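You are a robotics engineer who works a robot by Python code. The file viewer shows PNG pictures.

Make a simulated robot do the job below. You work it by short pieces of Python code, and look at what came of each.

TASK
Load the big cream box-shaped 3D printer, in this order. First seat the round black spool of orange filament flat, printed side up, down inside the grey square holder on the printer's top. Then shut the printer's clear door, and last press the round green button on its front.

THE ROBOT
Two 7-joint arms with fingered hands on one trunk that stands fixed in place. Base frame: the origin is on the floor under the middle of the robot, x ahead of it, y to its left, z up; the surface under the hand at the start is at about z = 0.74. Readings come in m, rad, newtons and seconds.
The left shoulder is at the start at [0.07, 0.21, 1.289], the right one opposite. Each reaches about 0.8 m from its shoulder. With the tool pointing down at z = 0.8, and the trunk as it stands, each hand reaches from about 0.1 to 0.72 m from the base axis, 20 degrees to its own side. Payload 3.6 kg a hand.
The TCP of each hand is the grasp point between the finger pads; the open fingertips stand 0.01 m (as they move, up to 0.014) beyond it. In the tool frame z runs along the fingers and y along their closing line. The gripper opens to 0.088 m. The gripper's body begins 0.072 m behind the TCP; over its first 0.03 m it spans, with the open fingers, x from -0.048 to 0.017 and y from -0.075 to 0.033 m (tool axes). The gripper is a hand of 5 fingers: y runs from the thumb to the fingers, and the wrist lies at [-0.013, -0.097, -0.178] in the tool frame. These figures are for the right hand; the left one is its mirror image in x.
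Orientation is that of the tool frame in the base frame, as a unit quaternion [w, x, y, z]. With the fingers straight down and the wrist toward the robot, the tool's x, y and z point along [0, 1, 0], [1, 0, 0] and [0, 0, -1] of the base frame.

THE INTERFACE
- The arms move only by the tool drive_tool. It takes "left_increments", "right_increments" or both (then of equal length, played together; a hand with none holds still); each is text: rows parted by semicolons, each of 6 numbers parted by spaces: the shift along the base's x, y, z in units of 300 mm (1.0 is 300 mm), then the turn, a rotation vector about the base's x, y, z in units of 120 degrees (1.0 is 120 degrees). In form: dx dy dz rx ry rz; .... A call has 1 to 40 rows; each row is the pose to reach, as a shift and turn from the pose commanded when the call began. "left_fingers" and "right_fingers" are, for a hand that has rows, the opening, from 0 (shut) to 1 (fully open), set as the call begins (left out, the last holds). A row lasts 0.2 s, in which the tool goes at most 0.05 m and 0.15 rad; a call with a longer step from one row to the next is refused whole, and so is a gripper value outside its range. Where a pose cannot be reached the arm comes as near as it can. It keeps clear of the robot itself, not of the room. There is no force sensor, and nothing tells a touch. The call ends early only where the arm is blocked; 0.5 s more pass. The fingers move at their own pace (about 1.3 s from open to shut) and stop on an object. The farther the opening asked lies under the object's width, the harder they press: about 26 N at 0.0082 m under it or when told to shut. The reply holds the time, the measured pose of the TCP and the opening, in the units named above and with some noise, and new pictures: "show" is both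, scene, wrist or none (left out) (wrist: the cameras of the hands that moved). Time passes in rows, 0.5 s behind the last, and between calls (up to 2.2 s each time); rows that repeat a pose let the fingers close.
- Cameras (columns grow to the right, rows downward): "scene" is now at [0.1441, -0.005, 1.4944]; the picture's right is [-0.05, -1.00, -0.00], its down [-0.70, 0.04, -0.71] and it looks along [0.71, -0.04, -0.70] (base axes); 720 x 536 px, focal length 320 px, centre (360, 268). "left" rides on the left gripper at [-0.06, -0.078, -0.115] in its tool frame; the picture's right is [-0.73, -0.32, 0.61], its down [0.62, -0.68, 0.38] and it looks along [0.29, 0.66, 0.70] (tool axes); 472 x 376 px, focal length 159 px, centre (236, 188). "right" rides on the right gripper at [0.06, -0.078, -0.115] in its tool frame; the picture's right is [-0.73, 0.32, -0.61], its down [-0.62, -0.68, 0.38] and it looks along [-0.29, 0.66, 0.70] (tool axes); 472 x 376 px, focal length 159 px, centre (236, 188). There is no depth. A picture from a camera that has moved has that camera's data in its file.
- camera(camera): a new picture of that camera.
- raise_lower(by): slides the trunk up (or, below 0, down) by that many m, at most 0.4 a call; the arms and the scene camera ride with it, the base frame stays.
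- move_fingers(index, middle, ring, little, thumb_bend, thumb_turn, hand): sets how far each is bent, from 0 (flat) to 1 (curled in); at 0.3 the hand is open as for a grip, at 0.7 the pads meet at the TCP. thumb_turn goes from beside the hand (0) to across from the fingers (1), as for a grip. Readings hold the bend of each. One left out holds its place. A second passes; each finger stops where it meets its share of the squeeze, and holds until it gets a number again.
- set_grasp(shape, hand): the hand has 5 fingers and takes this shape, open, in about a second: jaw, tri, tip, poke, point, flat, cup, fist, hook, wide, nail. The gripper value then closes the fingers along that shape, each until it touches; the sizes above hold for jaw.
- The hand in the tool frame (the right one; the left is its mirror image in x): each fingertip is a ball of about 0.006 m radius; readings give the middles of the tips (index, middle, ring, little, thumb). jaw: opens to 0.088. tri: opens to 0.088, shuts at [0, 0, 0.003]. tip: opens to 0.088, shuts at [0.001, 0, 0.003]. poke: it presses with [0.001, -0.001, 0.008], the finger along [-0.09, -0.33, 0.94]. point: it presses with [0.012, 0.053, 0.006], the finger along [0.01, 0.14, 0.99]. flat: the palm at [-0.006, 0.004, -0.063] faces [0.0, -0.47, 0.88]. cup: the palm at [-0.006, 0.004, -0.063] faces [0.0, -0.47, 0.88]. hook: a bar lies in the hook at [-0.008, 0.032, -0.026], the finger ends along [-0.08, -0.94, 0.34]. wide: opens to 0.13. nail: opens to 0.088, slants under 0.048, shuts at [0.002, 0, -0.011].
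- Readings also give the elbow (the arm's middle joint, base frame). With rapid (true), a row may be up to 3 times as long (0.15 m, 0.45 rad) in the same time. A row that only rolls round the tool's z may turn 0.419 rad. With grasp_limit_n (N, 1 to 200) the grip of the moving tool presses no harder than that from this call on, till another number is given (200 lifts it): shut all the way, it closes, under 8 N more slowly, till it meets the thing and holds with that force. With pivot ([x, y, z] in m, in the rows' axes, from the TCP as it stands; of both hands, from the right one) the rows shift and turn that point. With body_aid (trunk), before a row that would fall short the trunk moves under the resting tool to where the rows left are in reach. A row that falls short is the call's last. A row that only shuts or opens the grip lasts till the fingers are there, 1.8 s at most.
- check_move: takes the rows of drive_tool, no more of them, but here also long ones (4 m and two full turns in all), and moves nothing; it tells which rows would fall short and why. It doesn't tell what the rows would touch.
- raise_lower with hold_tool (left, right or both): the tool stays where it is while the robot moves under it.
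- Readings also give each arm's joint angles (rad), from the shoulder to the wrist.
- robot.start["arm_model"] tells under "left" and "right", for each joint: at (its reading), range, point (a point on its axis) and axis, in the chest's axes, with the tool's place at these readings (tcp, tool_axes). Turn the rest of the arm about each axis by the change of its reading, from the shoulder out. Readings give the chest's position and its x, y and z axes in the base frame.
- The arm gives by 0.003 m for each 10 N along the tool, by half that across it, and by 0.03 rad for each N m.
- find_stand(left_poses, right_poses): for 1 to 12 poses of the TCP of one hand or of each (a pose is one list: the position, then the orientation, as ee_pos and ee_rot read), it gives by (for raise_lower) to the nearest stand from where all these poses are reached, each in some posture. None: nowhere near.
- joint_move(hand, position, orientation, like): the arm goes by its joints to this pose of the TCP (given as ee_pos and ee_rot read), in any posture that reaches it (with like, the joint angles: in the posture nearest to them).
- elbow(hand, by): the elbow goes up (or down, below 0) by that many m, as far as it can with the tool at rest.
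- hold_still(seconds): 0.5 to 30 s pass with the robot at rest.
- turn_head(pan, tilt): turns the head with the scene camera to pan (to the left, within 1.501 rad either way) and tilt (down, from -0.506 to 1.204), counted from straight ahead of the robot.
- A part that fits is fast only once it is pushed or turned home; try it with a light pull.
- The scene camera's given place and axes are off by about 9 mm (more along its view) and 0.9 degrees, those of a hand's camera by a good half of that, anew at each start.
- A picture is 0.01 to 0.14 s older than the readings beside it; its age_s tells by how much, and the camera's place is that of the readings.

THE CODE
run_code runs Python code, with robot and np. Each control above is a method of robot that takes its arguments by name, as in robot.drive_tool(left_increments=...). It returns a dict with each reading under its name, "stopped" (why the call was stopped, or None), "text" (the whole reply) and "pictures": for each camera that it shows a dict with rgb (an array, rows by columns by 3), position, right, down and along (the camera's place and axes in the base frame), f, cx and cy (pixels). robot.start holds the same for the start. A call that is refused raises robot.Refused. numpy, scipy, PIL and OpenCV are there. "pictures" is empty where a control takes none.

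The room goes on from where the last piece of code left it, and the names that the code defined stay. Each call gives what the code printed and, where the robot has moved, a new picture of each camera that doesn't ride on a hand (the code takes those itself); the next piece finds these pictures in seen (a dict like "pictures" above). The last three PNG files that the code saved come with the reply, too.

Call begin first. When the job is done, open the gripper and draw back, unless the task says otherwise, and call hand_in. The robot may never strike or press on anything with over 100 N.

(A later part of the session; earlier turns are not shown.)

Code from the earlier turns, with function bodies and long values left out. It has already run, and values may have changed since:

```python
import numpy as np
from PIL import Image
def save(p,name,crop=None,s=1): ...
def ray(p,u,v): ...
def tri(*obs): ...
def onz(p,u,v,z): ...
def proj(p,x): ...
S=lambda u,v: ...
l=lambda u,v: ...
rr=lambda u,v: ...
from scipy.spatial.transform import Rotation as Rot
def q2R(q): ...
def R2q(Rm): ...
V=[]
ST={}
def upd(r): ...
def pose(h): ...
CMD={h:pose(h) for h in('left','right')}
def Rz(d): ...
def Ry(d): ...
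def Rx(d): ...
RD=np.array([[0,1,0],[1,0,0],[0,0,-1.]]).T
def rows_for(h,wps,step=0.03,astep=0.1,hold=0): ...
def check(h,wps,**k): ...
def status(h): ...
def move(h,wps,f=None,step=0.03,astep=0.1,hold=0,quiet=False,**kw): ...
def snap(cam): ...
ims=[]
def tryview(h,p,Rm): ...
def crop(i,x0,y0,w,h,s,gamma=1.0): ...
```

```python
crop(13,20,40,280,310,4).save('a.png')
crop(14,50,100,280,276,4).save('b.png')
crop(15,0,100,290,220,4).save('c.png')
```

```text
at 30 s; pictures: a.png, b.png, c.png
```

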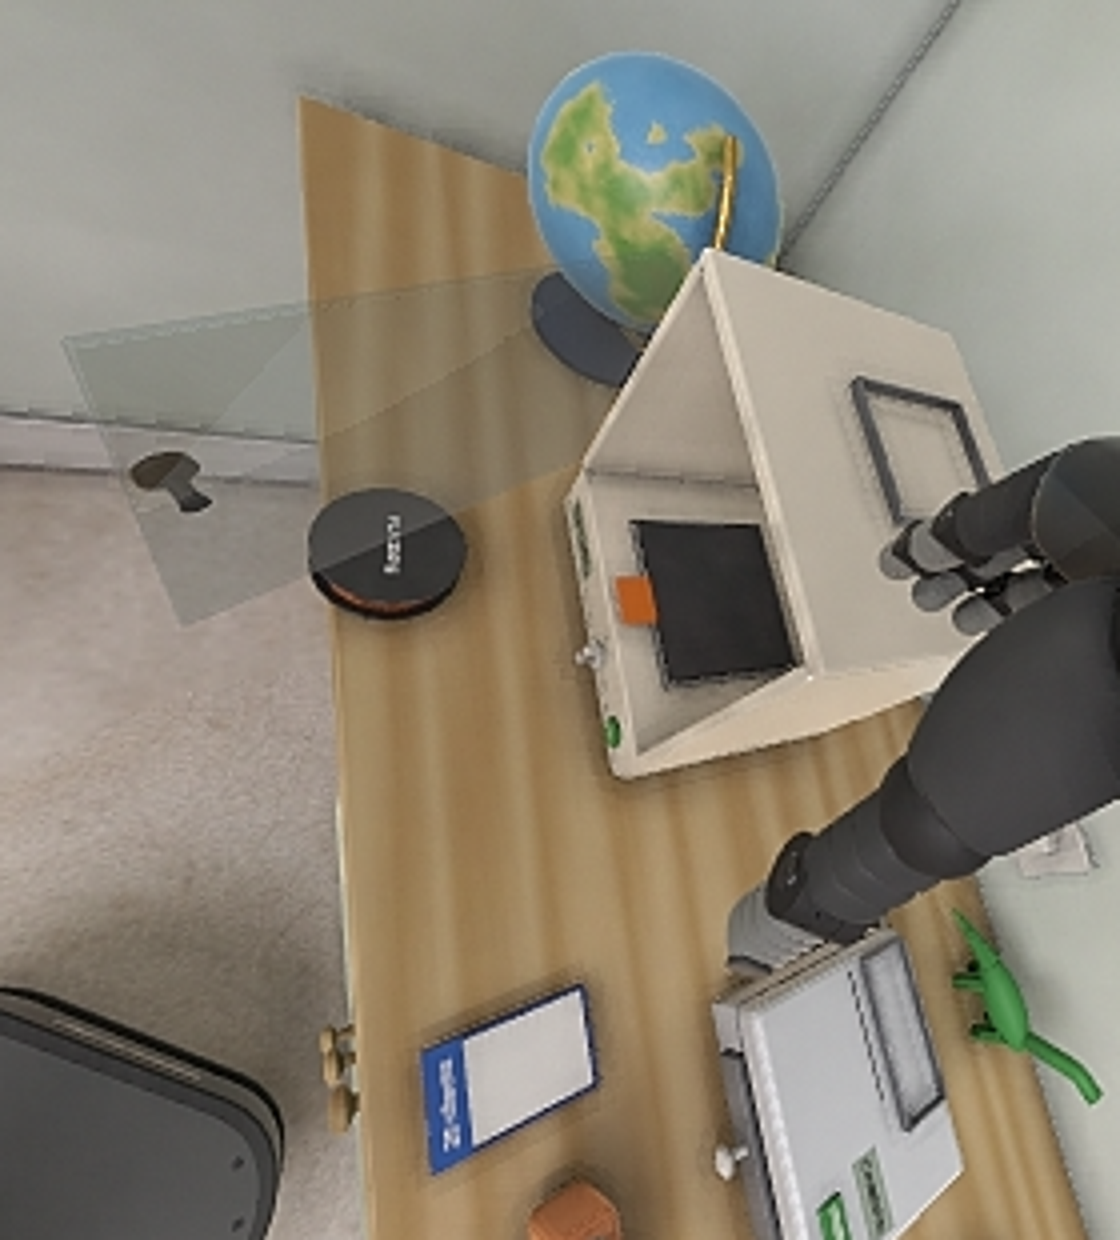

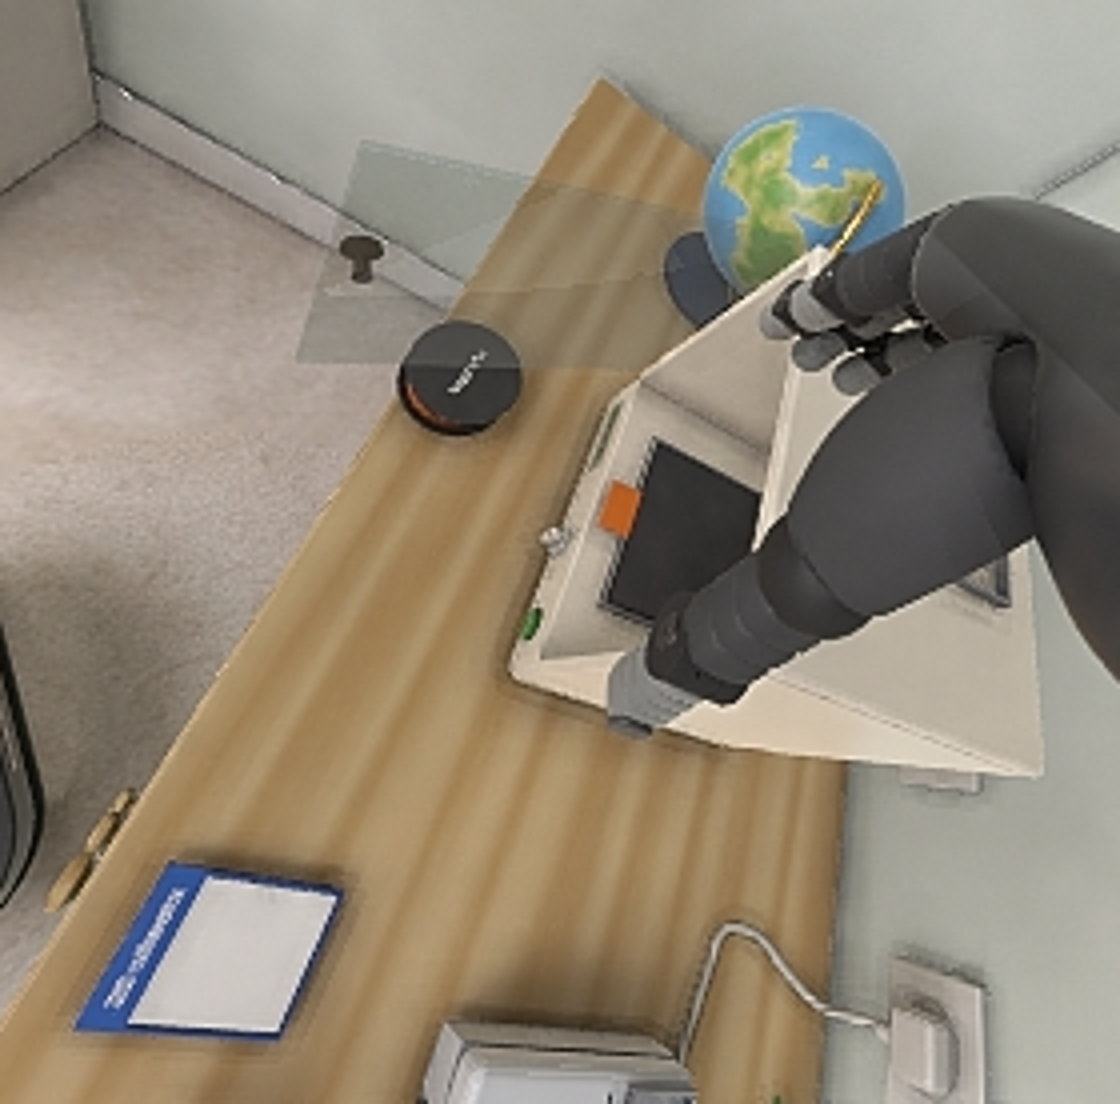

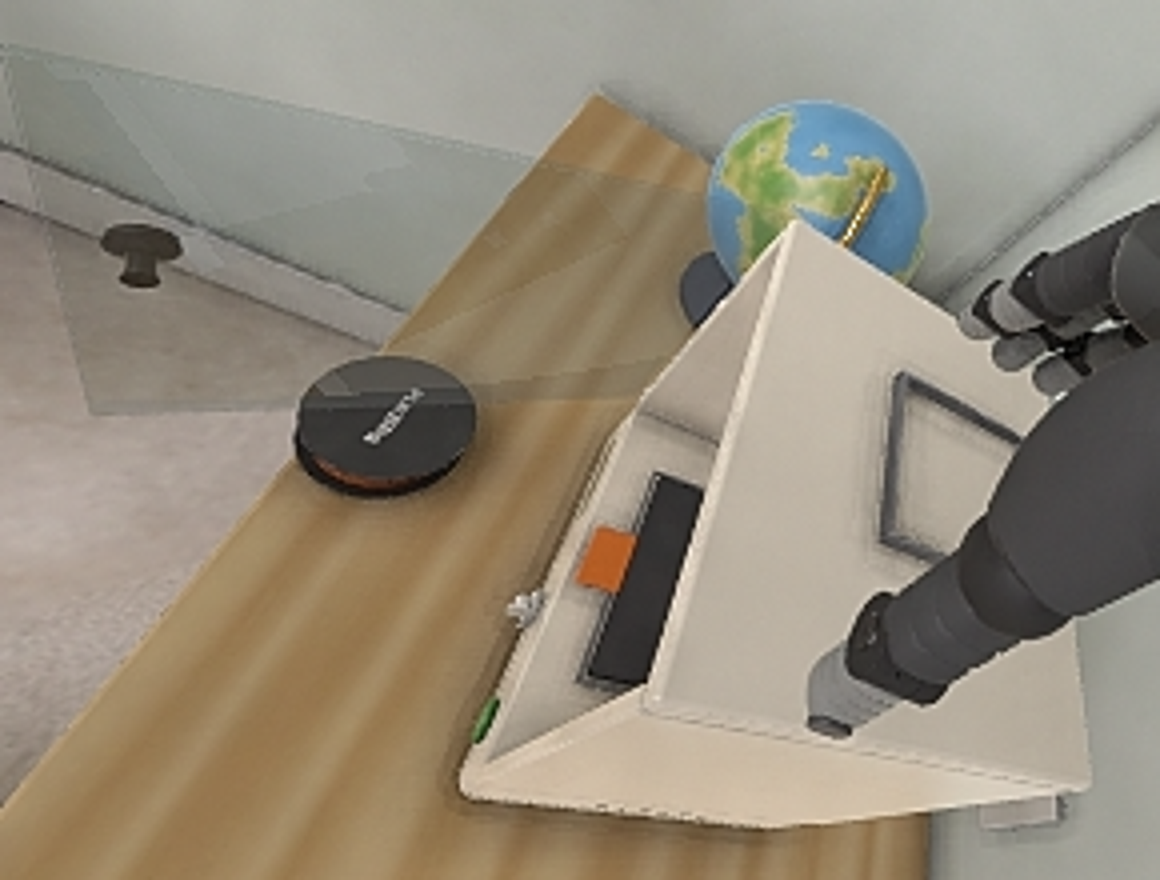

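```python
crop(8,215,160,290,300,4).save('a.png')
crop(5,80,150,340,260,4).save('b.png')
crop(4,390,340,330,196,4).save('c.png')
```

```text
at 30 s; pictures: a.png, b.png, c.png
```

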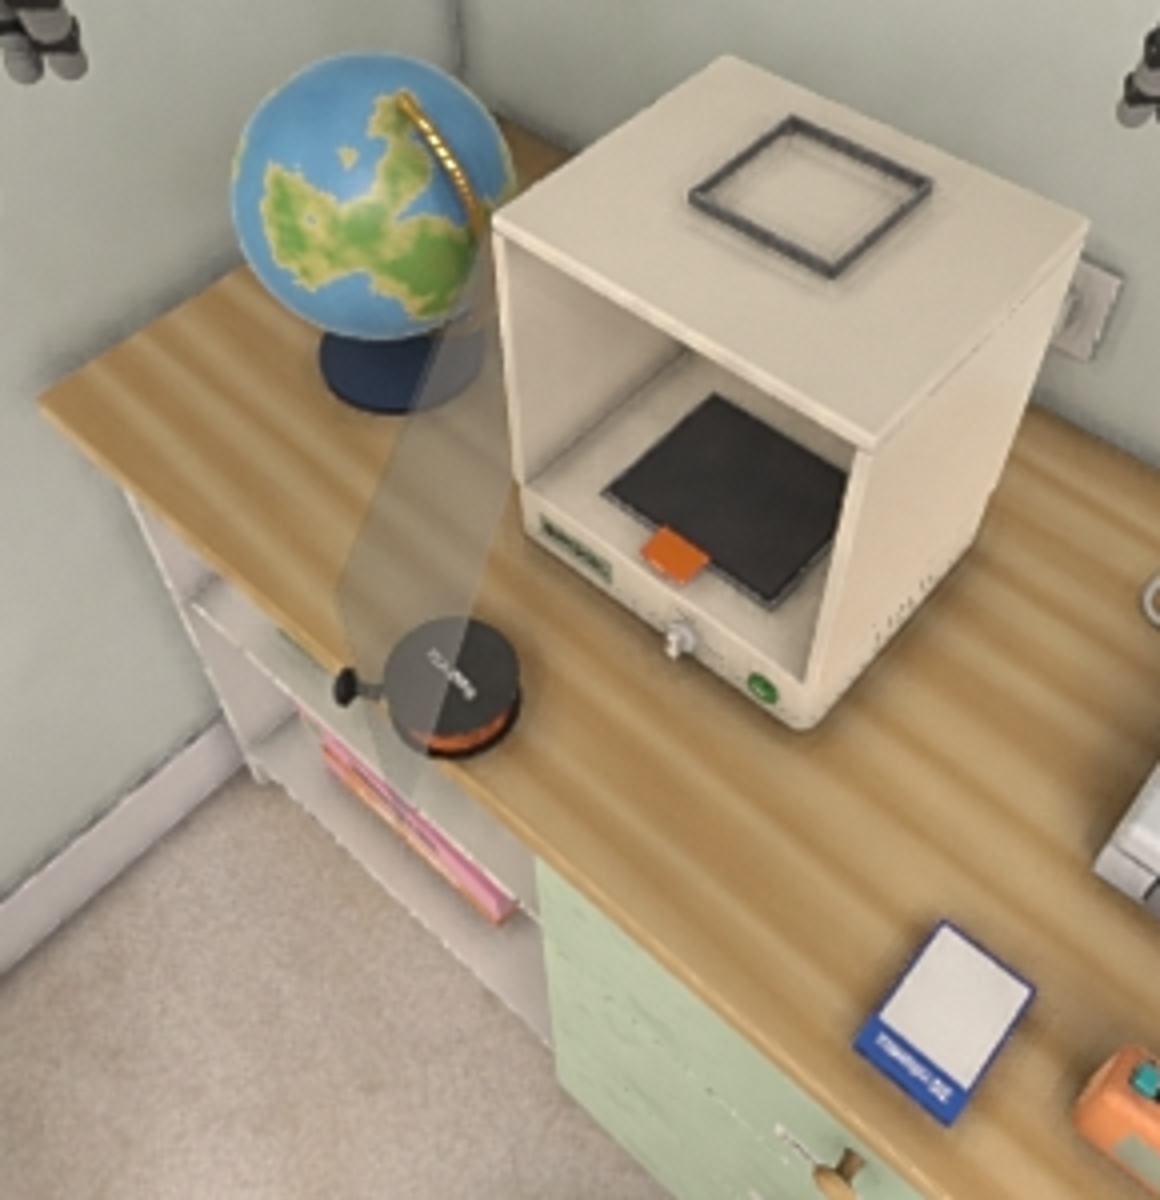

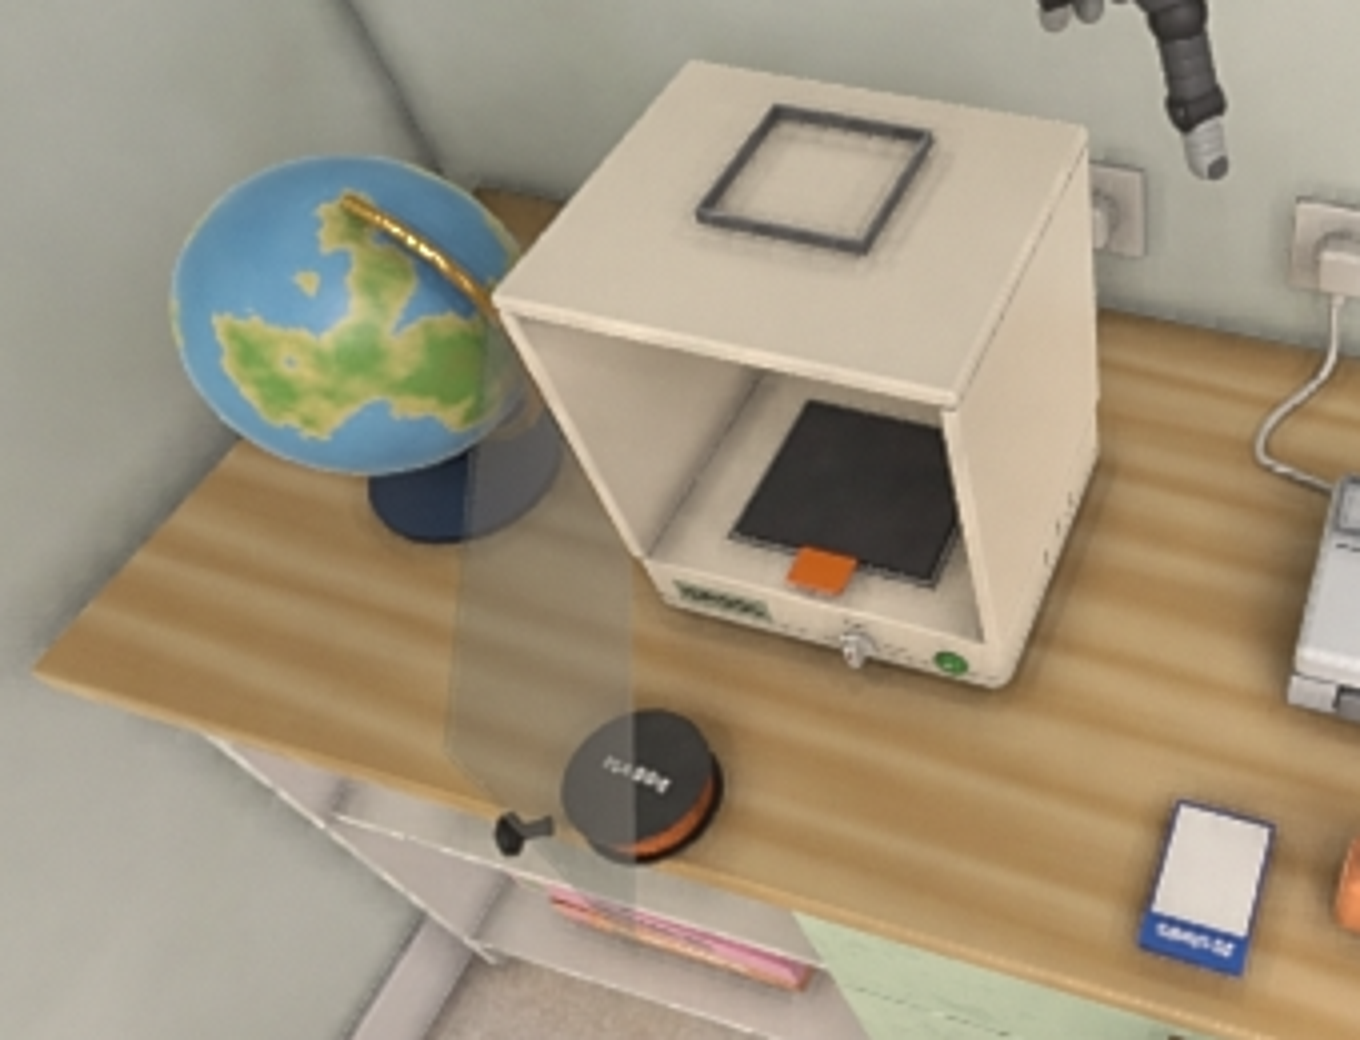

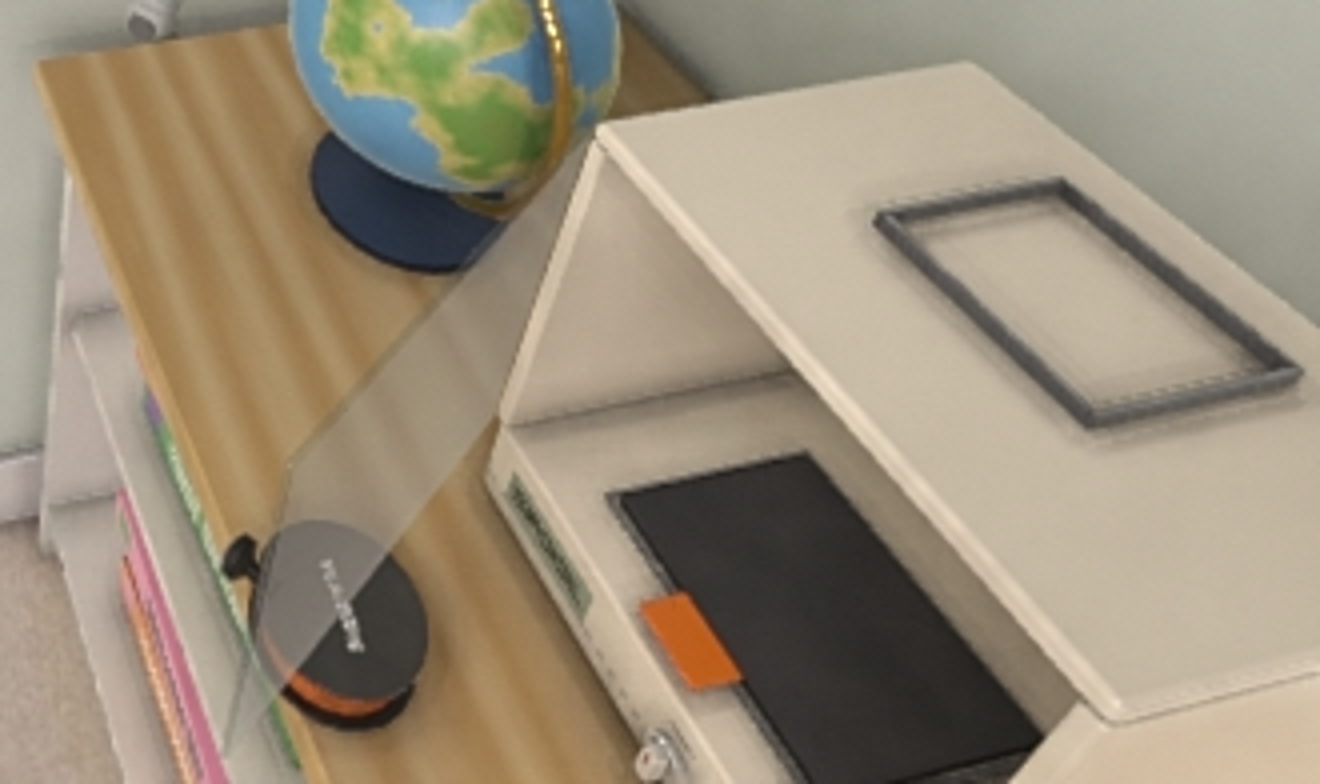

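```python
from scipy.optimize import least_squares
OBS=[]
def add(i,x0,y0,s,**k):
    for n,(u,v) in k.items(): OBS.append((i,n,x0+u/s,y0+v/s))
add(9,212,0,4,tFL=(273,414),tBL=(357,133),tab=(613,603),btn=(822,656),tc=(45,806),isl=(109,507),txt=(478,827),bedBL=(511,464),bedBR=(781,407),hFLb=(467,227),hFRb=(776,93),hBLt=(496,68),knob=(475,935))
add(10,190,20,4,tFL=(127,541),tBL=(96,374),tBR=(378,107),tFR=(548,230),tab=(434,592),btn=(579,572),txt=(455,803),bedBL=(312,537),bedBR=(448,444),hFLb=(199,392),hFRb=(335,279),hBLt=(170,313),hBRt=(281,209),c1=(886,494),c2=(1012,432),knob=(514,876))
add(12,212,0,4,tFL=(378,315),tBL=(394,168),tab=(691,481),btn=(907,482),tc=(138,810),isl=(212,470),txt=(613,695),bedBL=(555,421),bedBR=(794,321),hFLb=(516,163),hBLt=(510,84),knob=(673,666),dT=(748,456),dB=(772,790))
add(13,20,40,4,tFL=(708,250),tBL=(950,334),tFR=(817,673),tab=(635,600),btn=(612,732),tc=(302,96),isl=(656,133),txt=(393,544),bedBL=(758,523),c1=(584,984),c2=(599,1084),c3=(432,1175),c4=(421,1050),knob=(165,469),dT=(63,340),dB=(186,627))
add(14,50,100,4,tFL=(820,246),tBR=(1043,772),tab=(620,510),btn=(531,624),tc=(603,77),isl=(822,162),txt=(468,371),c1=(344,888),c2=(281,1038),c3=(75,1030),c4=(171,862),knob=(362,246),dT=(360,141),dB=(296,361))
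add(15,0,100,4,tFL=(796,220),tBR=(1090,785),tFR=(652,703),tab=(608,559),btn=(485,720),tc=(597,93),isl=(821,151),txt=(394,417),knob=(141,240),dB=(90,415))
add(8,215,160,4,tFL=(493,217),tBL=(727,55),tBR=(1088,220),tFR=(873,438),tab=(675,556),btn=(762,689),tc=(38,402),isl=(348,156),txt=(452,675),bedBL=(715,394),hFRb=(833,279),hBLt=(793,115),hBRt=(933,181),hFLb=(689,203),c1=(944,920),c2=(1036,991),c3=(948,1124),c4=(855,1046),knob=(345,687))
add(5,80,150,4,tFL=(493,294),tBL=(692,60),tBR=(1088,127),tFR=(955,395),tab=(821,571),btn=(951,663),tc=(33,670),isl=(307,283),txt=(636,775),bedBL=(810,401),hFRb=(866,255),hBLt=(774,104),hBRt=(933,129),hFLb=(697,221),c1=(1178,799),c2=(1276,822),c3=(1242,975),c4=(1139,946),knob=(508,835))
add(4,390,340,4,tFL=(597,126),tBL=(968,61),tFR=(1117,712),tab=(690,641),tc=(36,62),txt=(342,606),bedBL=(806,452),hFRb=(1090,429),hBLt=(1063,177),hBRt=(1304,369),hFLb=(874,225),knob=(238,556),dT=(288,466))
add(1,280,120,6,tab=(476,300),btn=(719,371),txt=(311,567),bedBL=(352,110),bedBR=(672,66),tFL=(78,103),knob=(310,704))
add(2,0,70,6,tFL=(880,158),tFR=(975,752),tab=(856,681),btn=(815,870),txt=(477,591),dB=(112,700))
add(1,0,0,2,tBR=(889,48),tBL=(616,154),tc=(472,414),tFR=(897,224))
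add(2,0,0,2,tBR=(481,382),tBL=(440,238),tc=(131,123),c1=(249,551),c2=(254,597),c3=(162,636),c4=(158,580))
CAL={c:np.zeros(6) for c in('scene','left','right')}
def cal(p,c=None,extra=None):
    c=CAL[p['cam']] if c is None else c
    if extra is not None: c=c+extra
    M=np.c_[p['right'],p['down'],p['along']]; U,_,Wt=np.linalg.svd(M); M=U@Wt
    M2=M@Rot.from_rotvec(c[3:6]).as_matrix()
    q=dict(p); q.update(position=p['position']+M@c[:3],right=M2[:,0],down=M2[:,1],along=M2[:,2]); return q
def BA():
    global LM
    names=sorted({o[1] for o in OBS}); vs=sorted({o[0] for o in OBS})
    X0=np.array([tri(*[(V[i],u,v) for i,n,u,v in OBS if n==k])[0] for k in names])
    cams=['scene','left','right']
    def res(x,full=False):
        C={c:x[6*j:6*j+6] for j,c in enumerate(cams)}; E=x[18:18+6*len(vs)].reshape(-1,6); X=x[18+6*len(vs):].reshape(-1,3)
        PV={i:cal(V[i],C[V[i]['cam']],E[j]) for j,i in enumerate(vs)}
        r=[(proj(PV[i],X[names.index(n)])-[u,v])/0.4 for i,n,u,v in OBS]
        if full: return C,E,X,np.array(r)*0.4
        pr=[C[c]/np.array([.006,.006,.008,.012,.012,.012])/(1 if c=='scene' else .6) for c in cams]
        return np.r_[np.ravel(r),np.ravel(pr),np.ravel(E/np.array([.0005]*3+[.0015]*3))]
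    s=least_squares(res,np.r_[np.zeros(18+6*len(vs)),X0.ravel()],loss='soft_l1',f_scale=2,x_scale=0.01)
    C,E,X,r=res(s.x,True); CAL.update(C); LM=dict(zip(names,X))
    sd=np.sqrt(np.diag(np.linalg.inv(s.jac.T@s.jac)))
    print('rms',np.sqrt((r**2).mean()),CAL)
    for j,n in enumerate(names): print(n,X[j],sd[18+6*len(vs)+3*j:][:3])
    for o,e in zip(OBS,r):
        if np.linalg.norm(e)>1.0: print(o[:2],e)
BA()
```

```text
rms 0.30731678684994995 {'scene': array([-0.0019, -0.0061, -0.0191, -0.0004, -0.0084,  0.0145]), 'left': array([ 0.0061,  0.0007,  0.0189, -0.0079, -0.0045, -0.0131]), 'right': array([ 0.0019,  0.0019,  0.0013, -0.0007, -0.0007, -0.0061])}
bedBL [ 0.7814 -0.1272  0.7994] [0.0028 0.0019 0.0038]
bedBR [ 0.6769 -0.2282  0.802 ] [0.0029 0.0033 0.0048]
btn [ 0.5477 -0.1318  0.7683] [0.0016 0.0015 0.0032]
c1 [ 0.4009 -0.2188  0.7469] [0.0015 0.0016 0.0037]
c2 [ 0.3577 -0.2621  0.7487] [0.0015 0.0017 0.0036]
c3 [ 0.2924 -0.1971  0.7486] [0.0014 0.0015 0.0039]
c4 [ 0.3361 -0.1534  0.744 ] [0.0014 0.0014 0.0039]
dB [0.4543 0.0942 0.7993] [0.0012 0.0012 0.003 ]
dT [0.4533 0.0953 1.0369] [0.0011 0.0011 0.0025]
hBLt [ 0.7797 -0.1593  1.0473] [0.0023 0.0018 0.0028]
hBRt [ 0.7128 -0.2303  1.0457] [0.0026 0.0019 0.003 ]
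hFLb [ 0.7122 -0.0896  1.0382] [0.002  0.0016 0.0028]
hFRb [ 0.6419 -0.1601  1.0377] [0.0018 0.0016 0.0027]
isl [0.8404 0.1227 0.9869] [0.0027 0.0018 0.003 ]
knob [0.4781 0.1106 0.9196] [0.0011 0.0011 0.0027]
tBL [ 0.8656 -0.1315  1.0359] [0.0027 0.0019 0.0029]
tBR [ 0.6803 -0.3119  1.0372] [0.0023 0.0021 0.0029]
tFL [0.7103 0.0228 1.0368] [0.0018 0.0014 0.0027]
tFR [ 0.5266 -0.1582  1.0369] [0.0014 0.0013 0.0026]
tab [ 0.6317 -0.0817  0.8044] [0.0017 0.0015 0.0032]
tc [0.8721 0.4167 0.7377] [0.0035 0.0028 0.0043]
txt [0.5689 0.0694 0.7724] [0.0015 0.0013 0.0032]
(10, 'tFL') [0.2072 1.183 ]
(8, 'c3') [1.1274 0.3941]
(4, 'tFL') [ 1.012  -0.4167]
(2, 'tBR') [ 0.9659 -0.3547]
(2, 'c3') [-1.0858  0.3345]
at 30 s; pictures: none, as the robot has not moved
```

```python
from PIL import ImageDraw
def overlay(p,polys,center=None,half=40,s=8,gamma=1.0,box=None):
    q=cal(p)
    if box is None:
        c=proj(q,center); x0,y0=int(c[0]-half),int(c[1]-half); w=h=2*half
    else: x0,y0,w,h=box
    im=crop(p,x0,y0,w,h,s,gamma); d=ImageDraw.Draw(im)
    for pl,col in polys:
        pts=[tuple((proj(q,x)-[x0,y0])*s) for x in pl]
        if len(pts)==1: d.ellipse([pts[0][0]-3,pts[0][1]-3,pts[0][0]+3,pts[0][1]+3],outline=col)
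        else: d.line(pts,fill=col,width=1)
    d.text((3,3),f"{p['cam']} {p.get('i')} x0={x0} y0={y0} s={s}",fill='yellow')
    return im
def grid(ims,n,name):
    w=max(i.width for i in ims);h=max(i.height for i in ims)
    G=Image.new('RGB',(w*n,h*((len(ims)+n-1)//n)))
    for k,i in enumerate(ims): G.paste(i,((k%n)*w,(k//n)*h))
    G.save(name)
def circ(c,r,z): return [[c[0]+r*np.cos(a),c[1]+r*np.sin(a),z] for a in np.linspace(0,2*np.pi,49)]
SP=np.array([0.5689,0.0694])
for i in range(len(V)): V[i]['i']=i
grid([overlay(V[i],[(circ(SP,0.044,0.7724),'red'),(circ(SP,0.044,0.739),'cyan')],[*SP,0.76],half=30,s=7,gamma=.7) for i in(8,5,4,12,13,15)],3,'a.png')
u_f=(LM['tFR']-LM['tFL']+LM['tBR']-LM['tBL'])[:2]; u_f/=np.linalg.norm(u_f); n_f=np.array([u_f[1],-u_f[0]]); print(u_f,n_f,np.degrees(np.arctan2(u_f[1],u_f[0])))
HC=(LM['hBLt']+LM['hBRt']+LM['hFLb']+LM['hFRb'])[:2]/4; print(HC)
def sq(c,a,z): return [[*(c+a*(i*u_f+j*n_f)),z] for i,j in[(1,1),(1,-1),(-1,-1),(-1,1),(1,1)]]
grid([overlay(V[i],[(sq(HC,0.05,1.047),'red'),(sq(HC,0.05,1.037),'cyan')],[*HC,1.04],half=55,s=4) for i in(8,5,4,1,2,9)],3,'b.png')
```

```text
[-0.7143 -0.6998] [-0.6998  0.7143] -135.58745628826054
[ 0.7117 -0.1598]
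at 30 s; pictures: a.png, b.png
```

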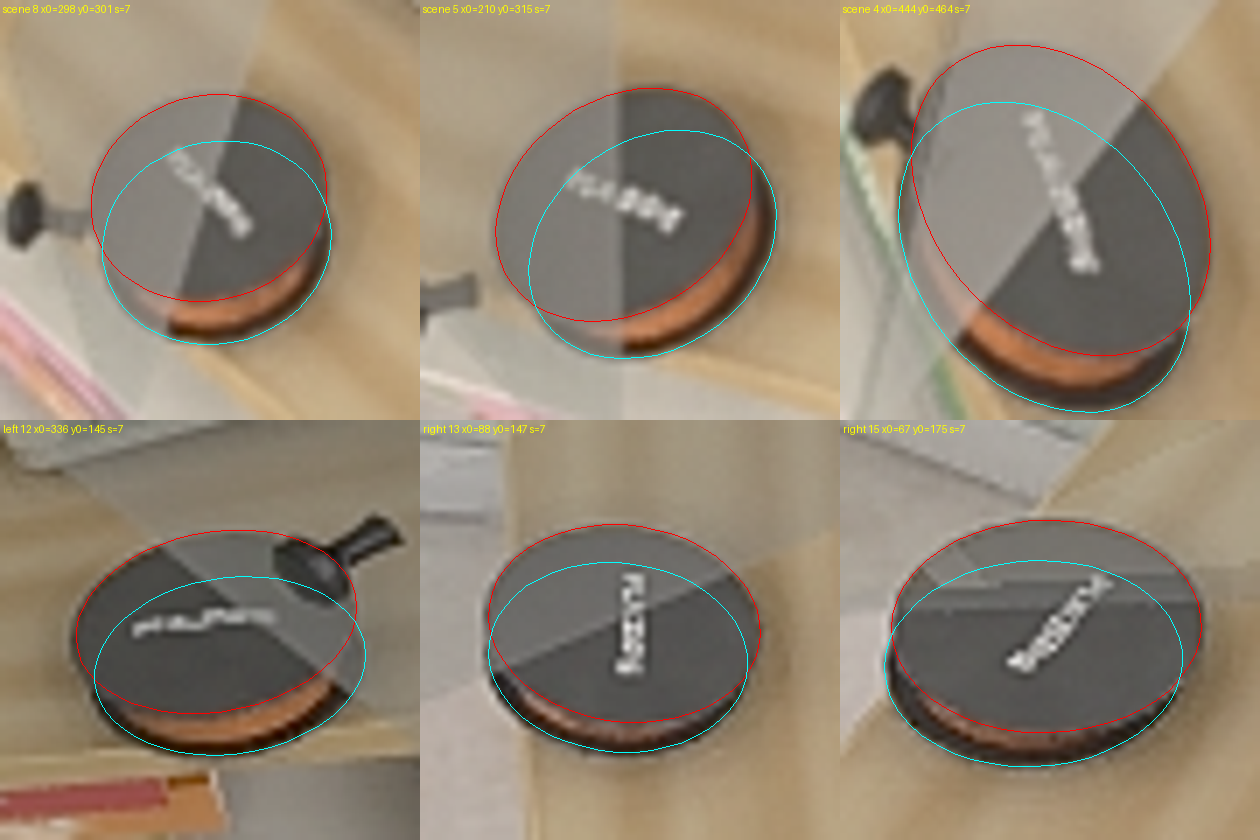

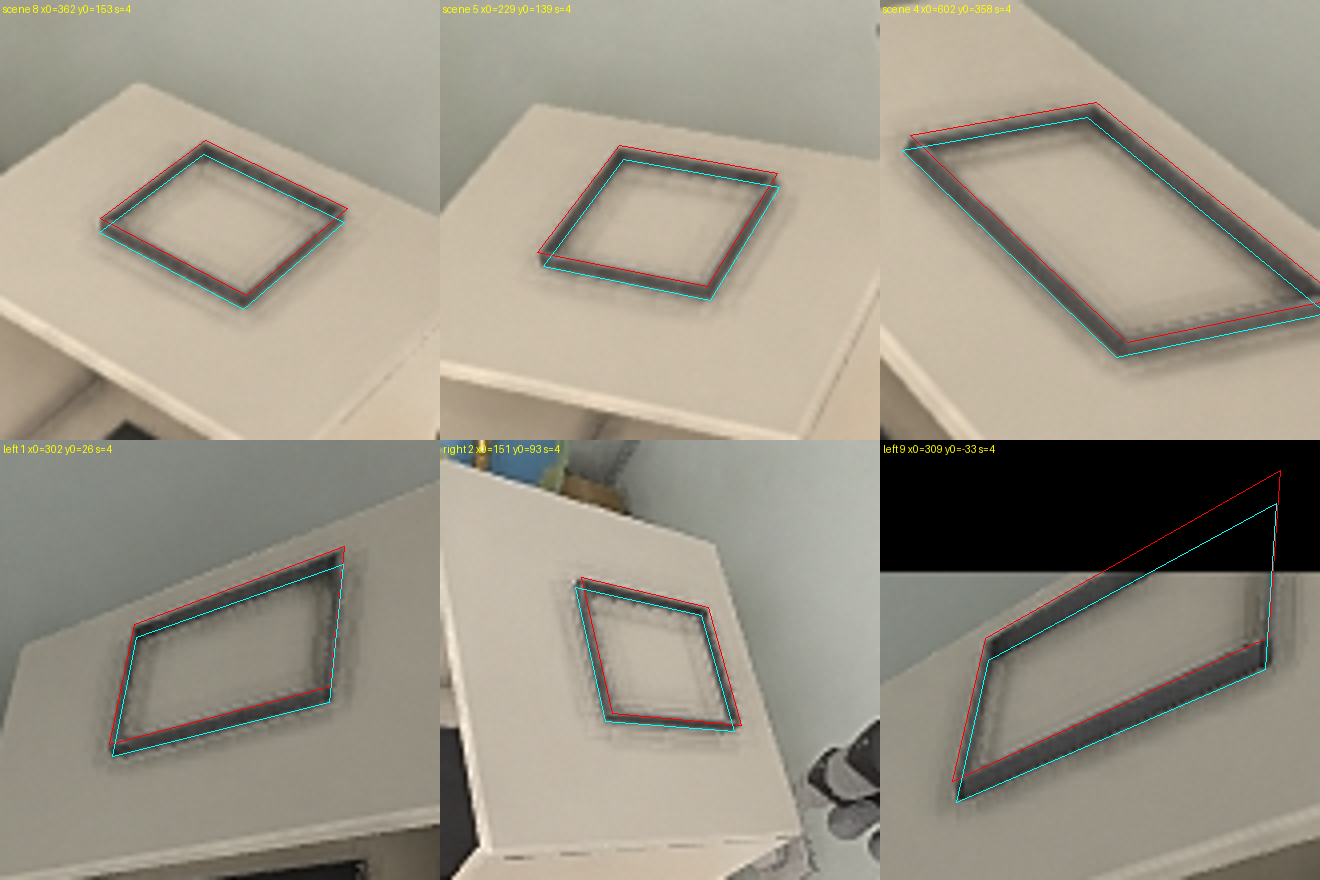

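```python
AM=robot.start['arm_model']
def fk(h,q,chest=None):
    m=AM[h]; T=np.eye(3); t=np.zeros(3); pts=[]
    for j in range(7):
        a=np.array(m['axis'][j]); p=np.array(m['point'][j]); pts.append(T@p+t)
        Rj=Rot.from_rotvec(a/np.linalg.norm(a)*(q[j]-m['at'][j])).as_matrix()
        t=T@(p-Rj@p)+t; T=T@Rj
    c=np.array(ST['chest position']) if chest is None else np.array([0.0034,-0.0007,chest])
    return np.array(pts)+c, T@np.array(m['tcp'])+t+c, T@np.array(m['tool_axes']).T
def ik(h,p,Rm,q0,chest=None,elbz=None):
    lo,hi=np.array(AM[h]['range']).T
    def res(q):
        P,t,Rr=fk(h,q,chest)
        return np.r_[(t-p)*100,Rot.from_matrix(Rr@Rm.T).as_rotvec()*30,(q-q0)*0.02, 0 if elbz is None else (P[3][2]-elbz)*1]
    s=least_squares(res,np.clip(q0,lo+1e-3,hi-1e-3),bounds=(lo,hi)); P,t,Rr=fk(h,s.x,chest)
    return s.x,np.linalg.norm(t-p),P
print(fk('right',ST['right_joint angles'])[:2],ST['right_ee_pos'])
HG=LM['tFL'][:2]+0.003*n_f+0.003*u_f
def ddir(a): # door direction and outward normal at opening a (deg)
    a=np.radians(a); return u_f*np.cos(a)+n_f*np.sin(a), n_f*np.cos(a)-u_f*np.sin(a)
d=LM['dT'][:2]-HG; print(HG,np.linalg.norm(d),np.degrees(np.arctan2(d@n_f,d@u_f)))
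def pushpose(a,r,z,off=0.0):
    d,n=ddir(a); yaw=np.degrees(np.arctan2(n[1],n[0]))
    yaw=min(yaw,55); Rm=Rz(yaw)@RD
    tip=np.r_[HG+d*r-n*(0.008+off),z]
    return tip-Rm@np.array([0.012,0.053,0.0]),Rm
w=[pushpose(60,0.22,1.09,0.02),pushpose(60,0.22,1.015,0.02)]+[pushpose(a,0.22,1.015) for a in range(60,106,5)]
print(w[0][0],w[-1][0])
check('right',w)
q=np.array(ST['right_joint angles'])
for p,Rm in w[::3]:
    q,e,P=ik('right',p,Rm,q); print(q,e,P[3],P[5])
for ch in(1.1,1.05,1.0):
  for yaw in(-30,-15,0,20):
    q,e,P=ik('right',np.r_[SP,0.76],Rz(yaw)@RD,np.array(ST['right_joint angles']),ch); print(ch,yaw,q,round(e,4),P[3],P[5])
```

```text
(array([[ 0.0701, -0.1423,  1.2904],
       [ 0.0701, -0.2102,  1.2905],
       [ 0.1198, -0.2831,  1.3167],
       [ 0.2599, -0.4374,  1.3758],
       [ 0.3348, -0.3756,  1.3658],
       [ 0.4424, -0.2132,  1.3303],
       [ 0.4775, -0.1931,  1.293 ]]), array([ 0.5466, -0.1392,  1.1727])) [0.5478, -0.1377, 1.1717]
[0.706  0.0228] 0.2628833758899563 60.412004226850094
[0.466  0.0047 1.09  ] [0.5507 0.1741 1.015 ]
20 rows: every row is in reach
right fingertips at the last pose, as now bent (base frame): [[0.59, 0.204, 1.014], [0.598, 0.192, 1.013], [0.605, 0.18, 1.016], [0.609, 0.168, 1.032], [0.506, 0.151, 1.015]]
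[ 1.8937  0.5355 -2.0208  1.9926  1.3158 -0.6427  0.6632] 5.8706577917289445e-08 [ 0.3369 -0.3441  1.367 ] [ 0.4207 -0.0819  1.2678]
[ 1.6884  0.3888 -2.0273  1.8369  1.0853 -0.6092  0.7891] 8.090321489891651e-08 [ 0.3633 -0.3023  1.3128] [ 0.4314 -0.0442  1.1928]
[ 1.6586  0.2148 -1.9932  1.6265  1.1925 -0.6118  0.7264] 8.72661025687982e-08 [ 0.3753 -0.2496  1.306 ] [0.4552 0.0082 1.1928]
[ 1.6205  0.0149 -1.9568  1.4174  1.1038 -0.7595  1.0225] 6.038334224380991e-08 [ 0.3774 -0.1878  1.2954] [0.4599 0.0736 1.1928]
1.1 -30 [ 1.5131 -0.186  -2.1064  1.0866  1.1194 -1.292   2.0158] 0.0 [ 0.3662 -0.1293  1.069 ] [0.4787 0.1069 0.9378]
1.1 -15 [ 1.5179 -0.0862 -2.0757  1.2247  0.9919 -1.1775  1.8668] 0.0 [ 0.373  -0.1588  1.0709] [0.4721 0.0823 0.9378]
1.1 0 [ 1.5089  0.0068 -2.0434  1.315   0.8979 -1.0434  1.6736] 0.0 [ 0.3762 -0.1868  1.0688] [0.472  0.0568 0.9378]
1.1 20 [ 1.4976  0.1051 -2.0165  1.3638  0.8822 -0.823   1.34  ] 0.0 [ 0.3768 -0.2166  1.066 ] [0.4821 0.0244 0.9378]
1.05 -30 [ 1.6406 -0.1593 -2.0853  1.1811  1.2081 -1.3316  2.0075] 0.0 [ 0.3697 -0.1369  1.0575] [0.4787 0.1069 0.9378]
1.05 -15 [ 1.6422 -0.0621 -2.0569  1.3115  1.0877 -1.2137  1.8521] 0.0 [ 0.3754 -0.1658  1.0592] [0.4721 0.0823 0.9378]
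1.05 0 [ 1.6316  0.0296 -2.0287  1.3981  1.0003 -1.0784  1.6555] 0.0 [ 0.3782 -0.1936  1.0568] [0.472  0.0568 0.9378]
1.05 20 [ 1.6192  0.1279 -2.008   1.4453  0.9904 -0.8597  1.3192] 0.0 [ 0.3785 -0.2235  1.0536] [0.4821 0.0244 0.9378]
1.0 -30 [ 1.7627 -0.1416 -2.0654  1.2382  1.3047 -1.3605  1.9797] 0.0 [ 0.3677 -0.1419  1.0446] [0.4787 0.1069 0.9378]
1.0 -15 [ 1.764  -0.0461 -2.0393  1.3648  1.1937 -1.2375  1.8208] 0.0 [ 0.3726 -0.1705  1.0467] [0.472  0.0823 0.9378]
1.0 0 [ 1.753   0.0447 -2.0141  1.4496  1.1145 -1.1006  1.622 ] 0.0 [ 0.3753 -0.198   1.0445] [0.472  0.0568 0.9378]
1.0 20 [ 1.7382  0.1432 -1.9964  1.4961  1.1127 -0.886   1.2806] 0.0 [ 0.3757 -0.2281  1.0404] [0.4821 0.0244 0.9378]
at 30 s; pictures: scene
```

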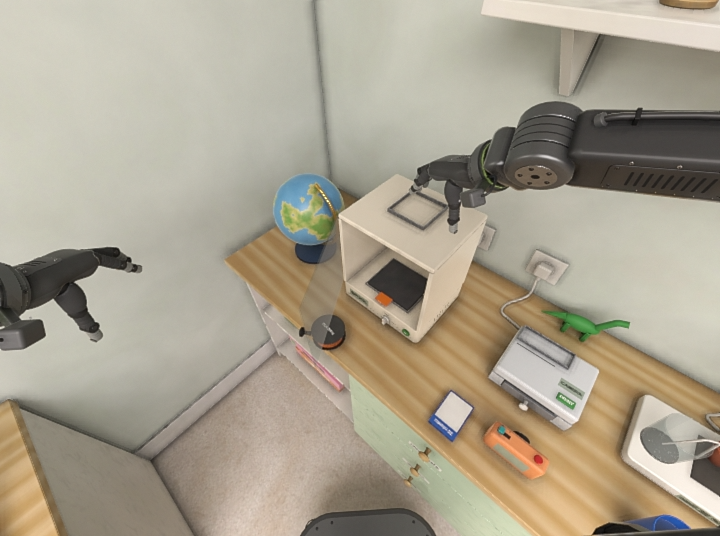

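```python
upd(robot.set_grasp(shape='point',hand='right')); print(ST['right_fingertips'],ST['right_bend'])
move('right',[pushpose(60,0.22,1.09,0.02)])
move('right',[pushpose(60,0.22,1.015,0.02)],step=0.02)
def doorpoly(a):
    d,n=ddir(a); e=HG+d*0.263
    return [[*HG,1.037],[*e,1.037],[*e,0.799],[*HG,0.799]]
TOP=[LM[k] for k in('tFL','tFR','tBR','tBL','tFL')]
def lookdoor(a):
    s=snap('scene'); l_=snap('left'); r_=snap('right')
    pl=[(doorpoly(a),'red'),(TOP,'cyan')]
    overlay(s,pl,box=(190,120,330,290),s=3).save('a.png')
    grid([overlay(l_,pl,box=(172,0,300,300),s=2,gamma=.8),overlay(r_,pl,box=(0,0,400,300),s=2)],2,'b.png')
lookdoor(60.4)
```

```text
[[0.0114, 0.0562, -0.0022], [-0.0077, -0.0059, -0.0435], [-0.0212, -0.0089, -0.0501], [-0.0306, -0.009, -0.0509], [0.0154, 0.0281, -0.0231]] [0.27, 0.97, 0.98, 0.96, 0.96, 0.57]
right pos [0.4639 0.0059 1.0904] err [-0.0021  0.0012  0.0004] aerr 0.38 w 0.0809 elb [0.3368, -0.3442, 1.3697] q [1.911, 0.536, -2.025, 2.011, 1.304, -0.641, 0.693] chest 1.2886
right pos [0.4647 0.0074 1.0153] err [-0.0013  0.0027  0.0003] aerr 0.32 w 0.0809 elb [0.3499, -0.3371, 1.3211] q [1.726, 0.506, -2.073, 1.957, 1.028, -0.588, 0.819] chest 1.2907
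at 36 s; pictures: scene, a.png, b.png
```

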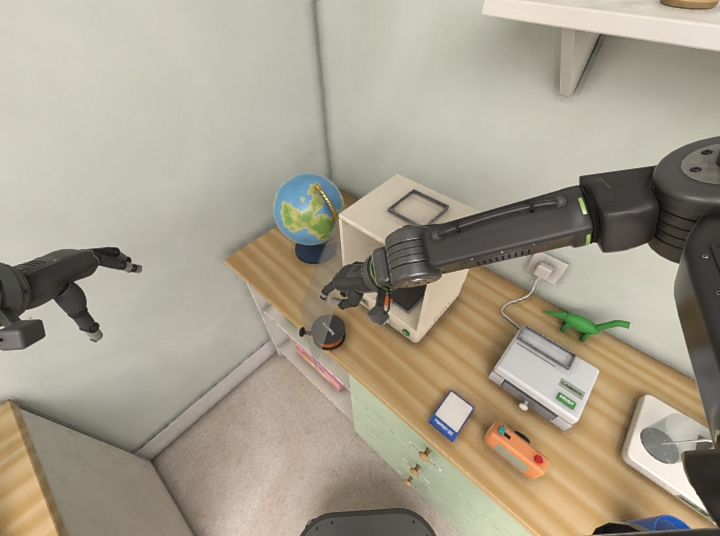

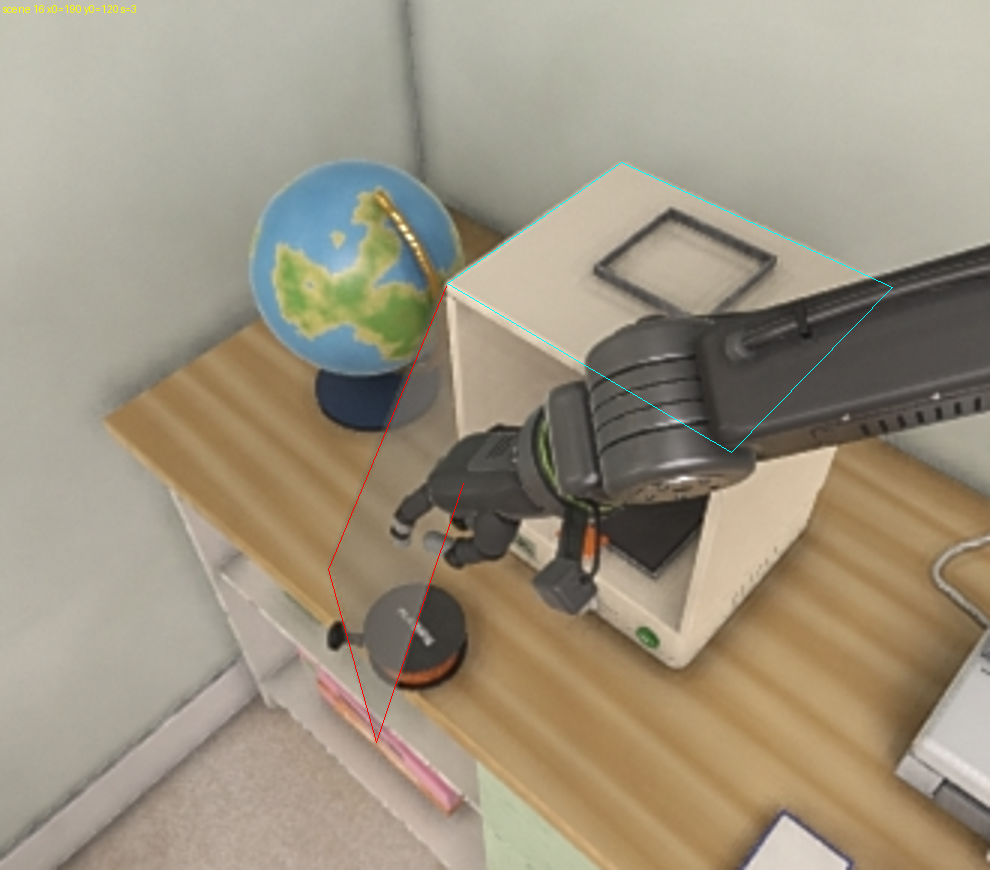

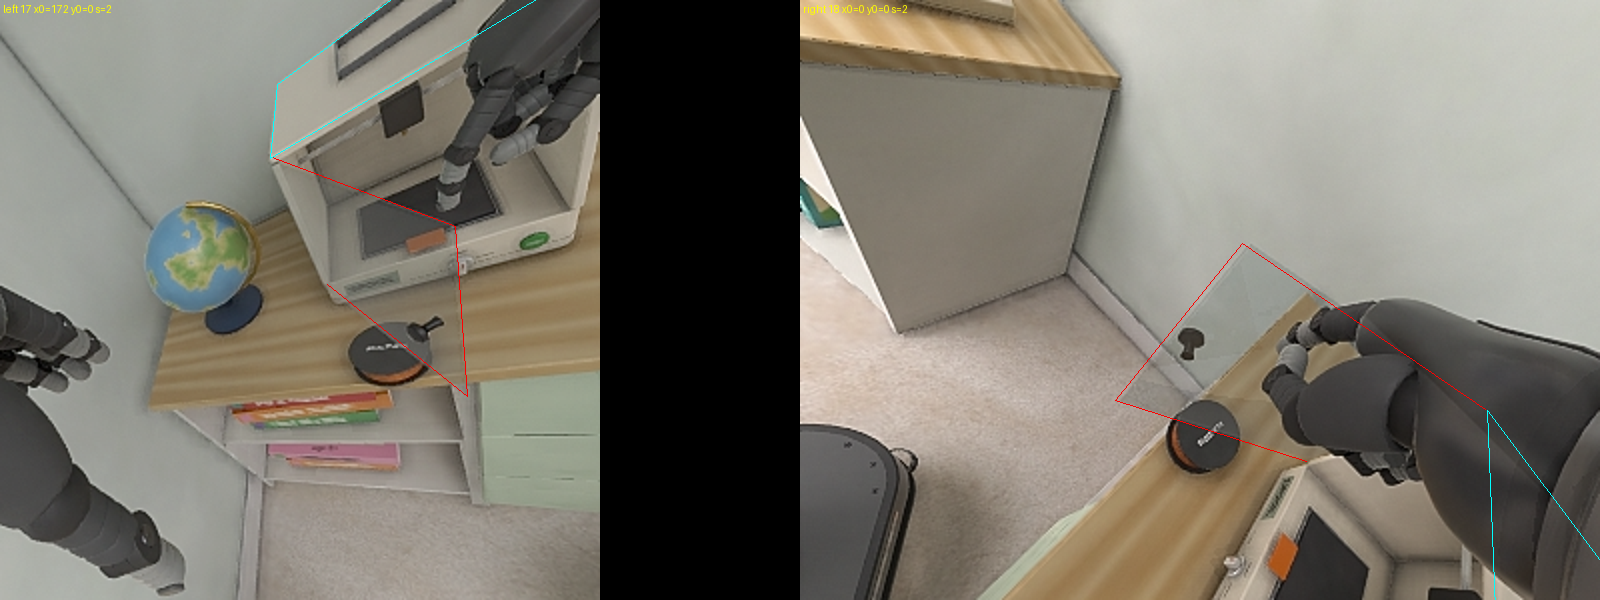

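```python
move('right',[pushpose(a,0.22,1.012) for a in (59,61,63)],step=0.006)
print(ST['right_fingertips'][0],ST['right_bend'])
lookdoor(64)
```

```text
right pos [0.4734 0.0364 1.0128] err [-0.001   0.0013  0.0008] aerr 0.38 w 0.0809 elb [0.3596, -0.3119, 1.3146] q [1.7, 0.414, -2.044, 1.874, 1.051, -0.602, 0.826] chest 1.2907
[0.0109, 0.053, -0.0002] [0.29, 1.0, 1.0, 1.0, 0.98, 0.88]
at 37 s; pictures: scene, a.png, b.png
```

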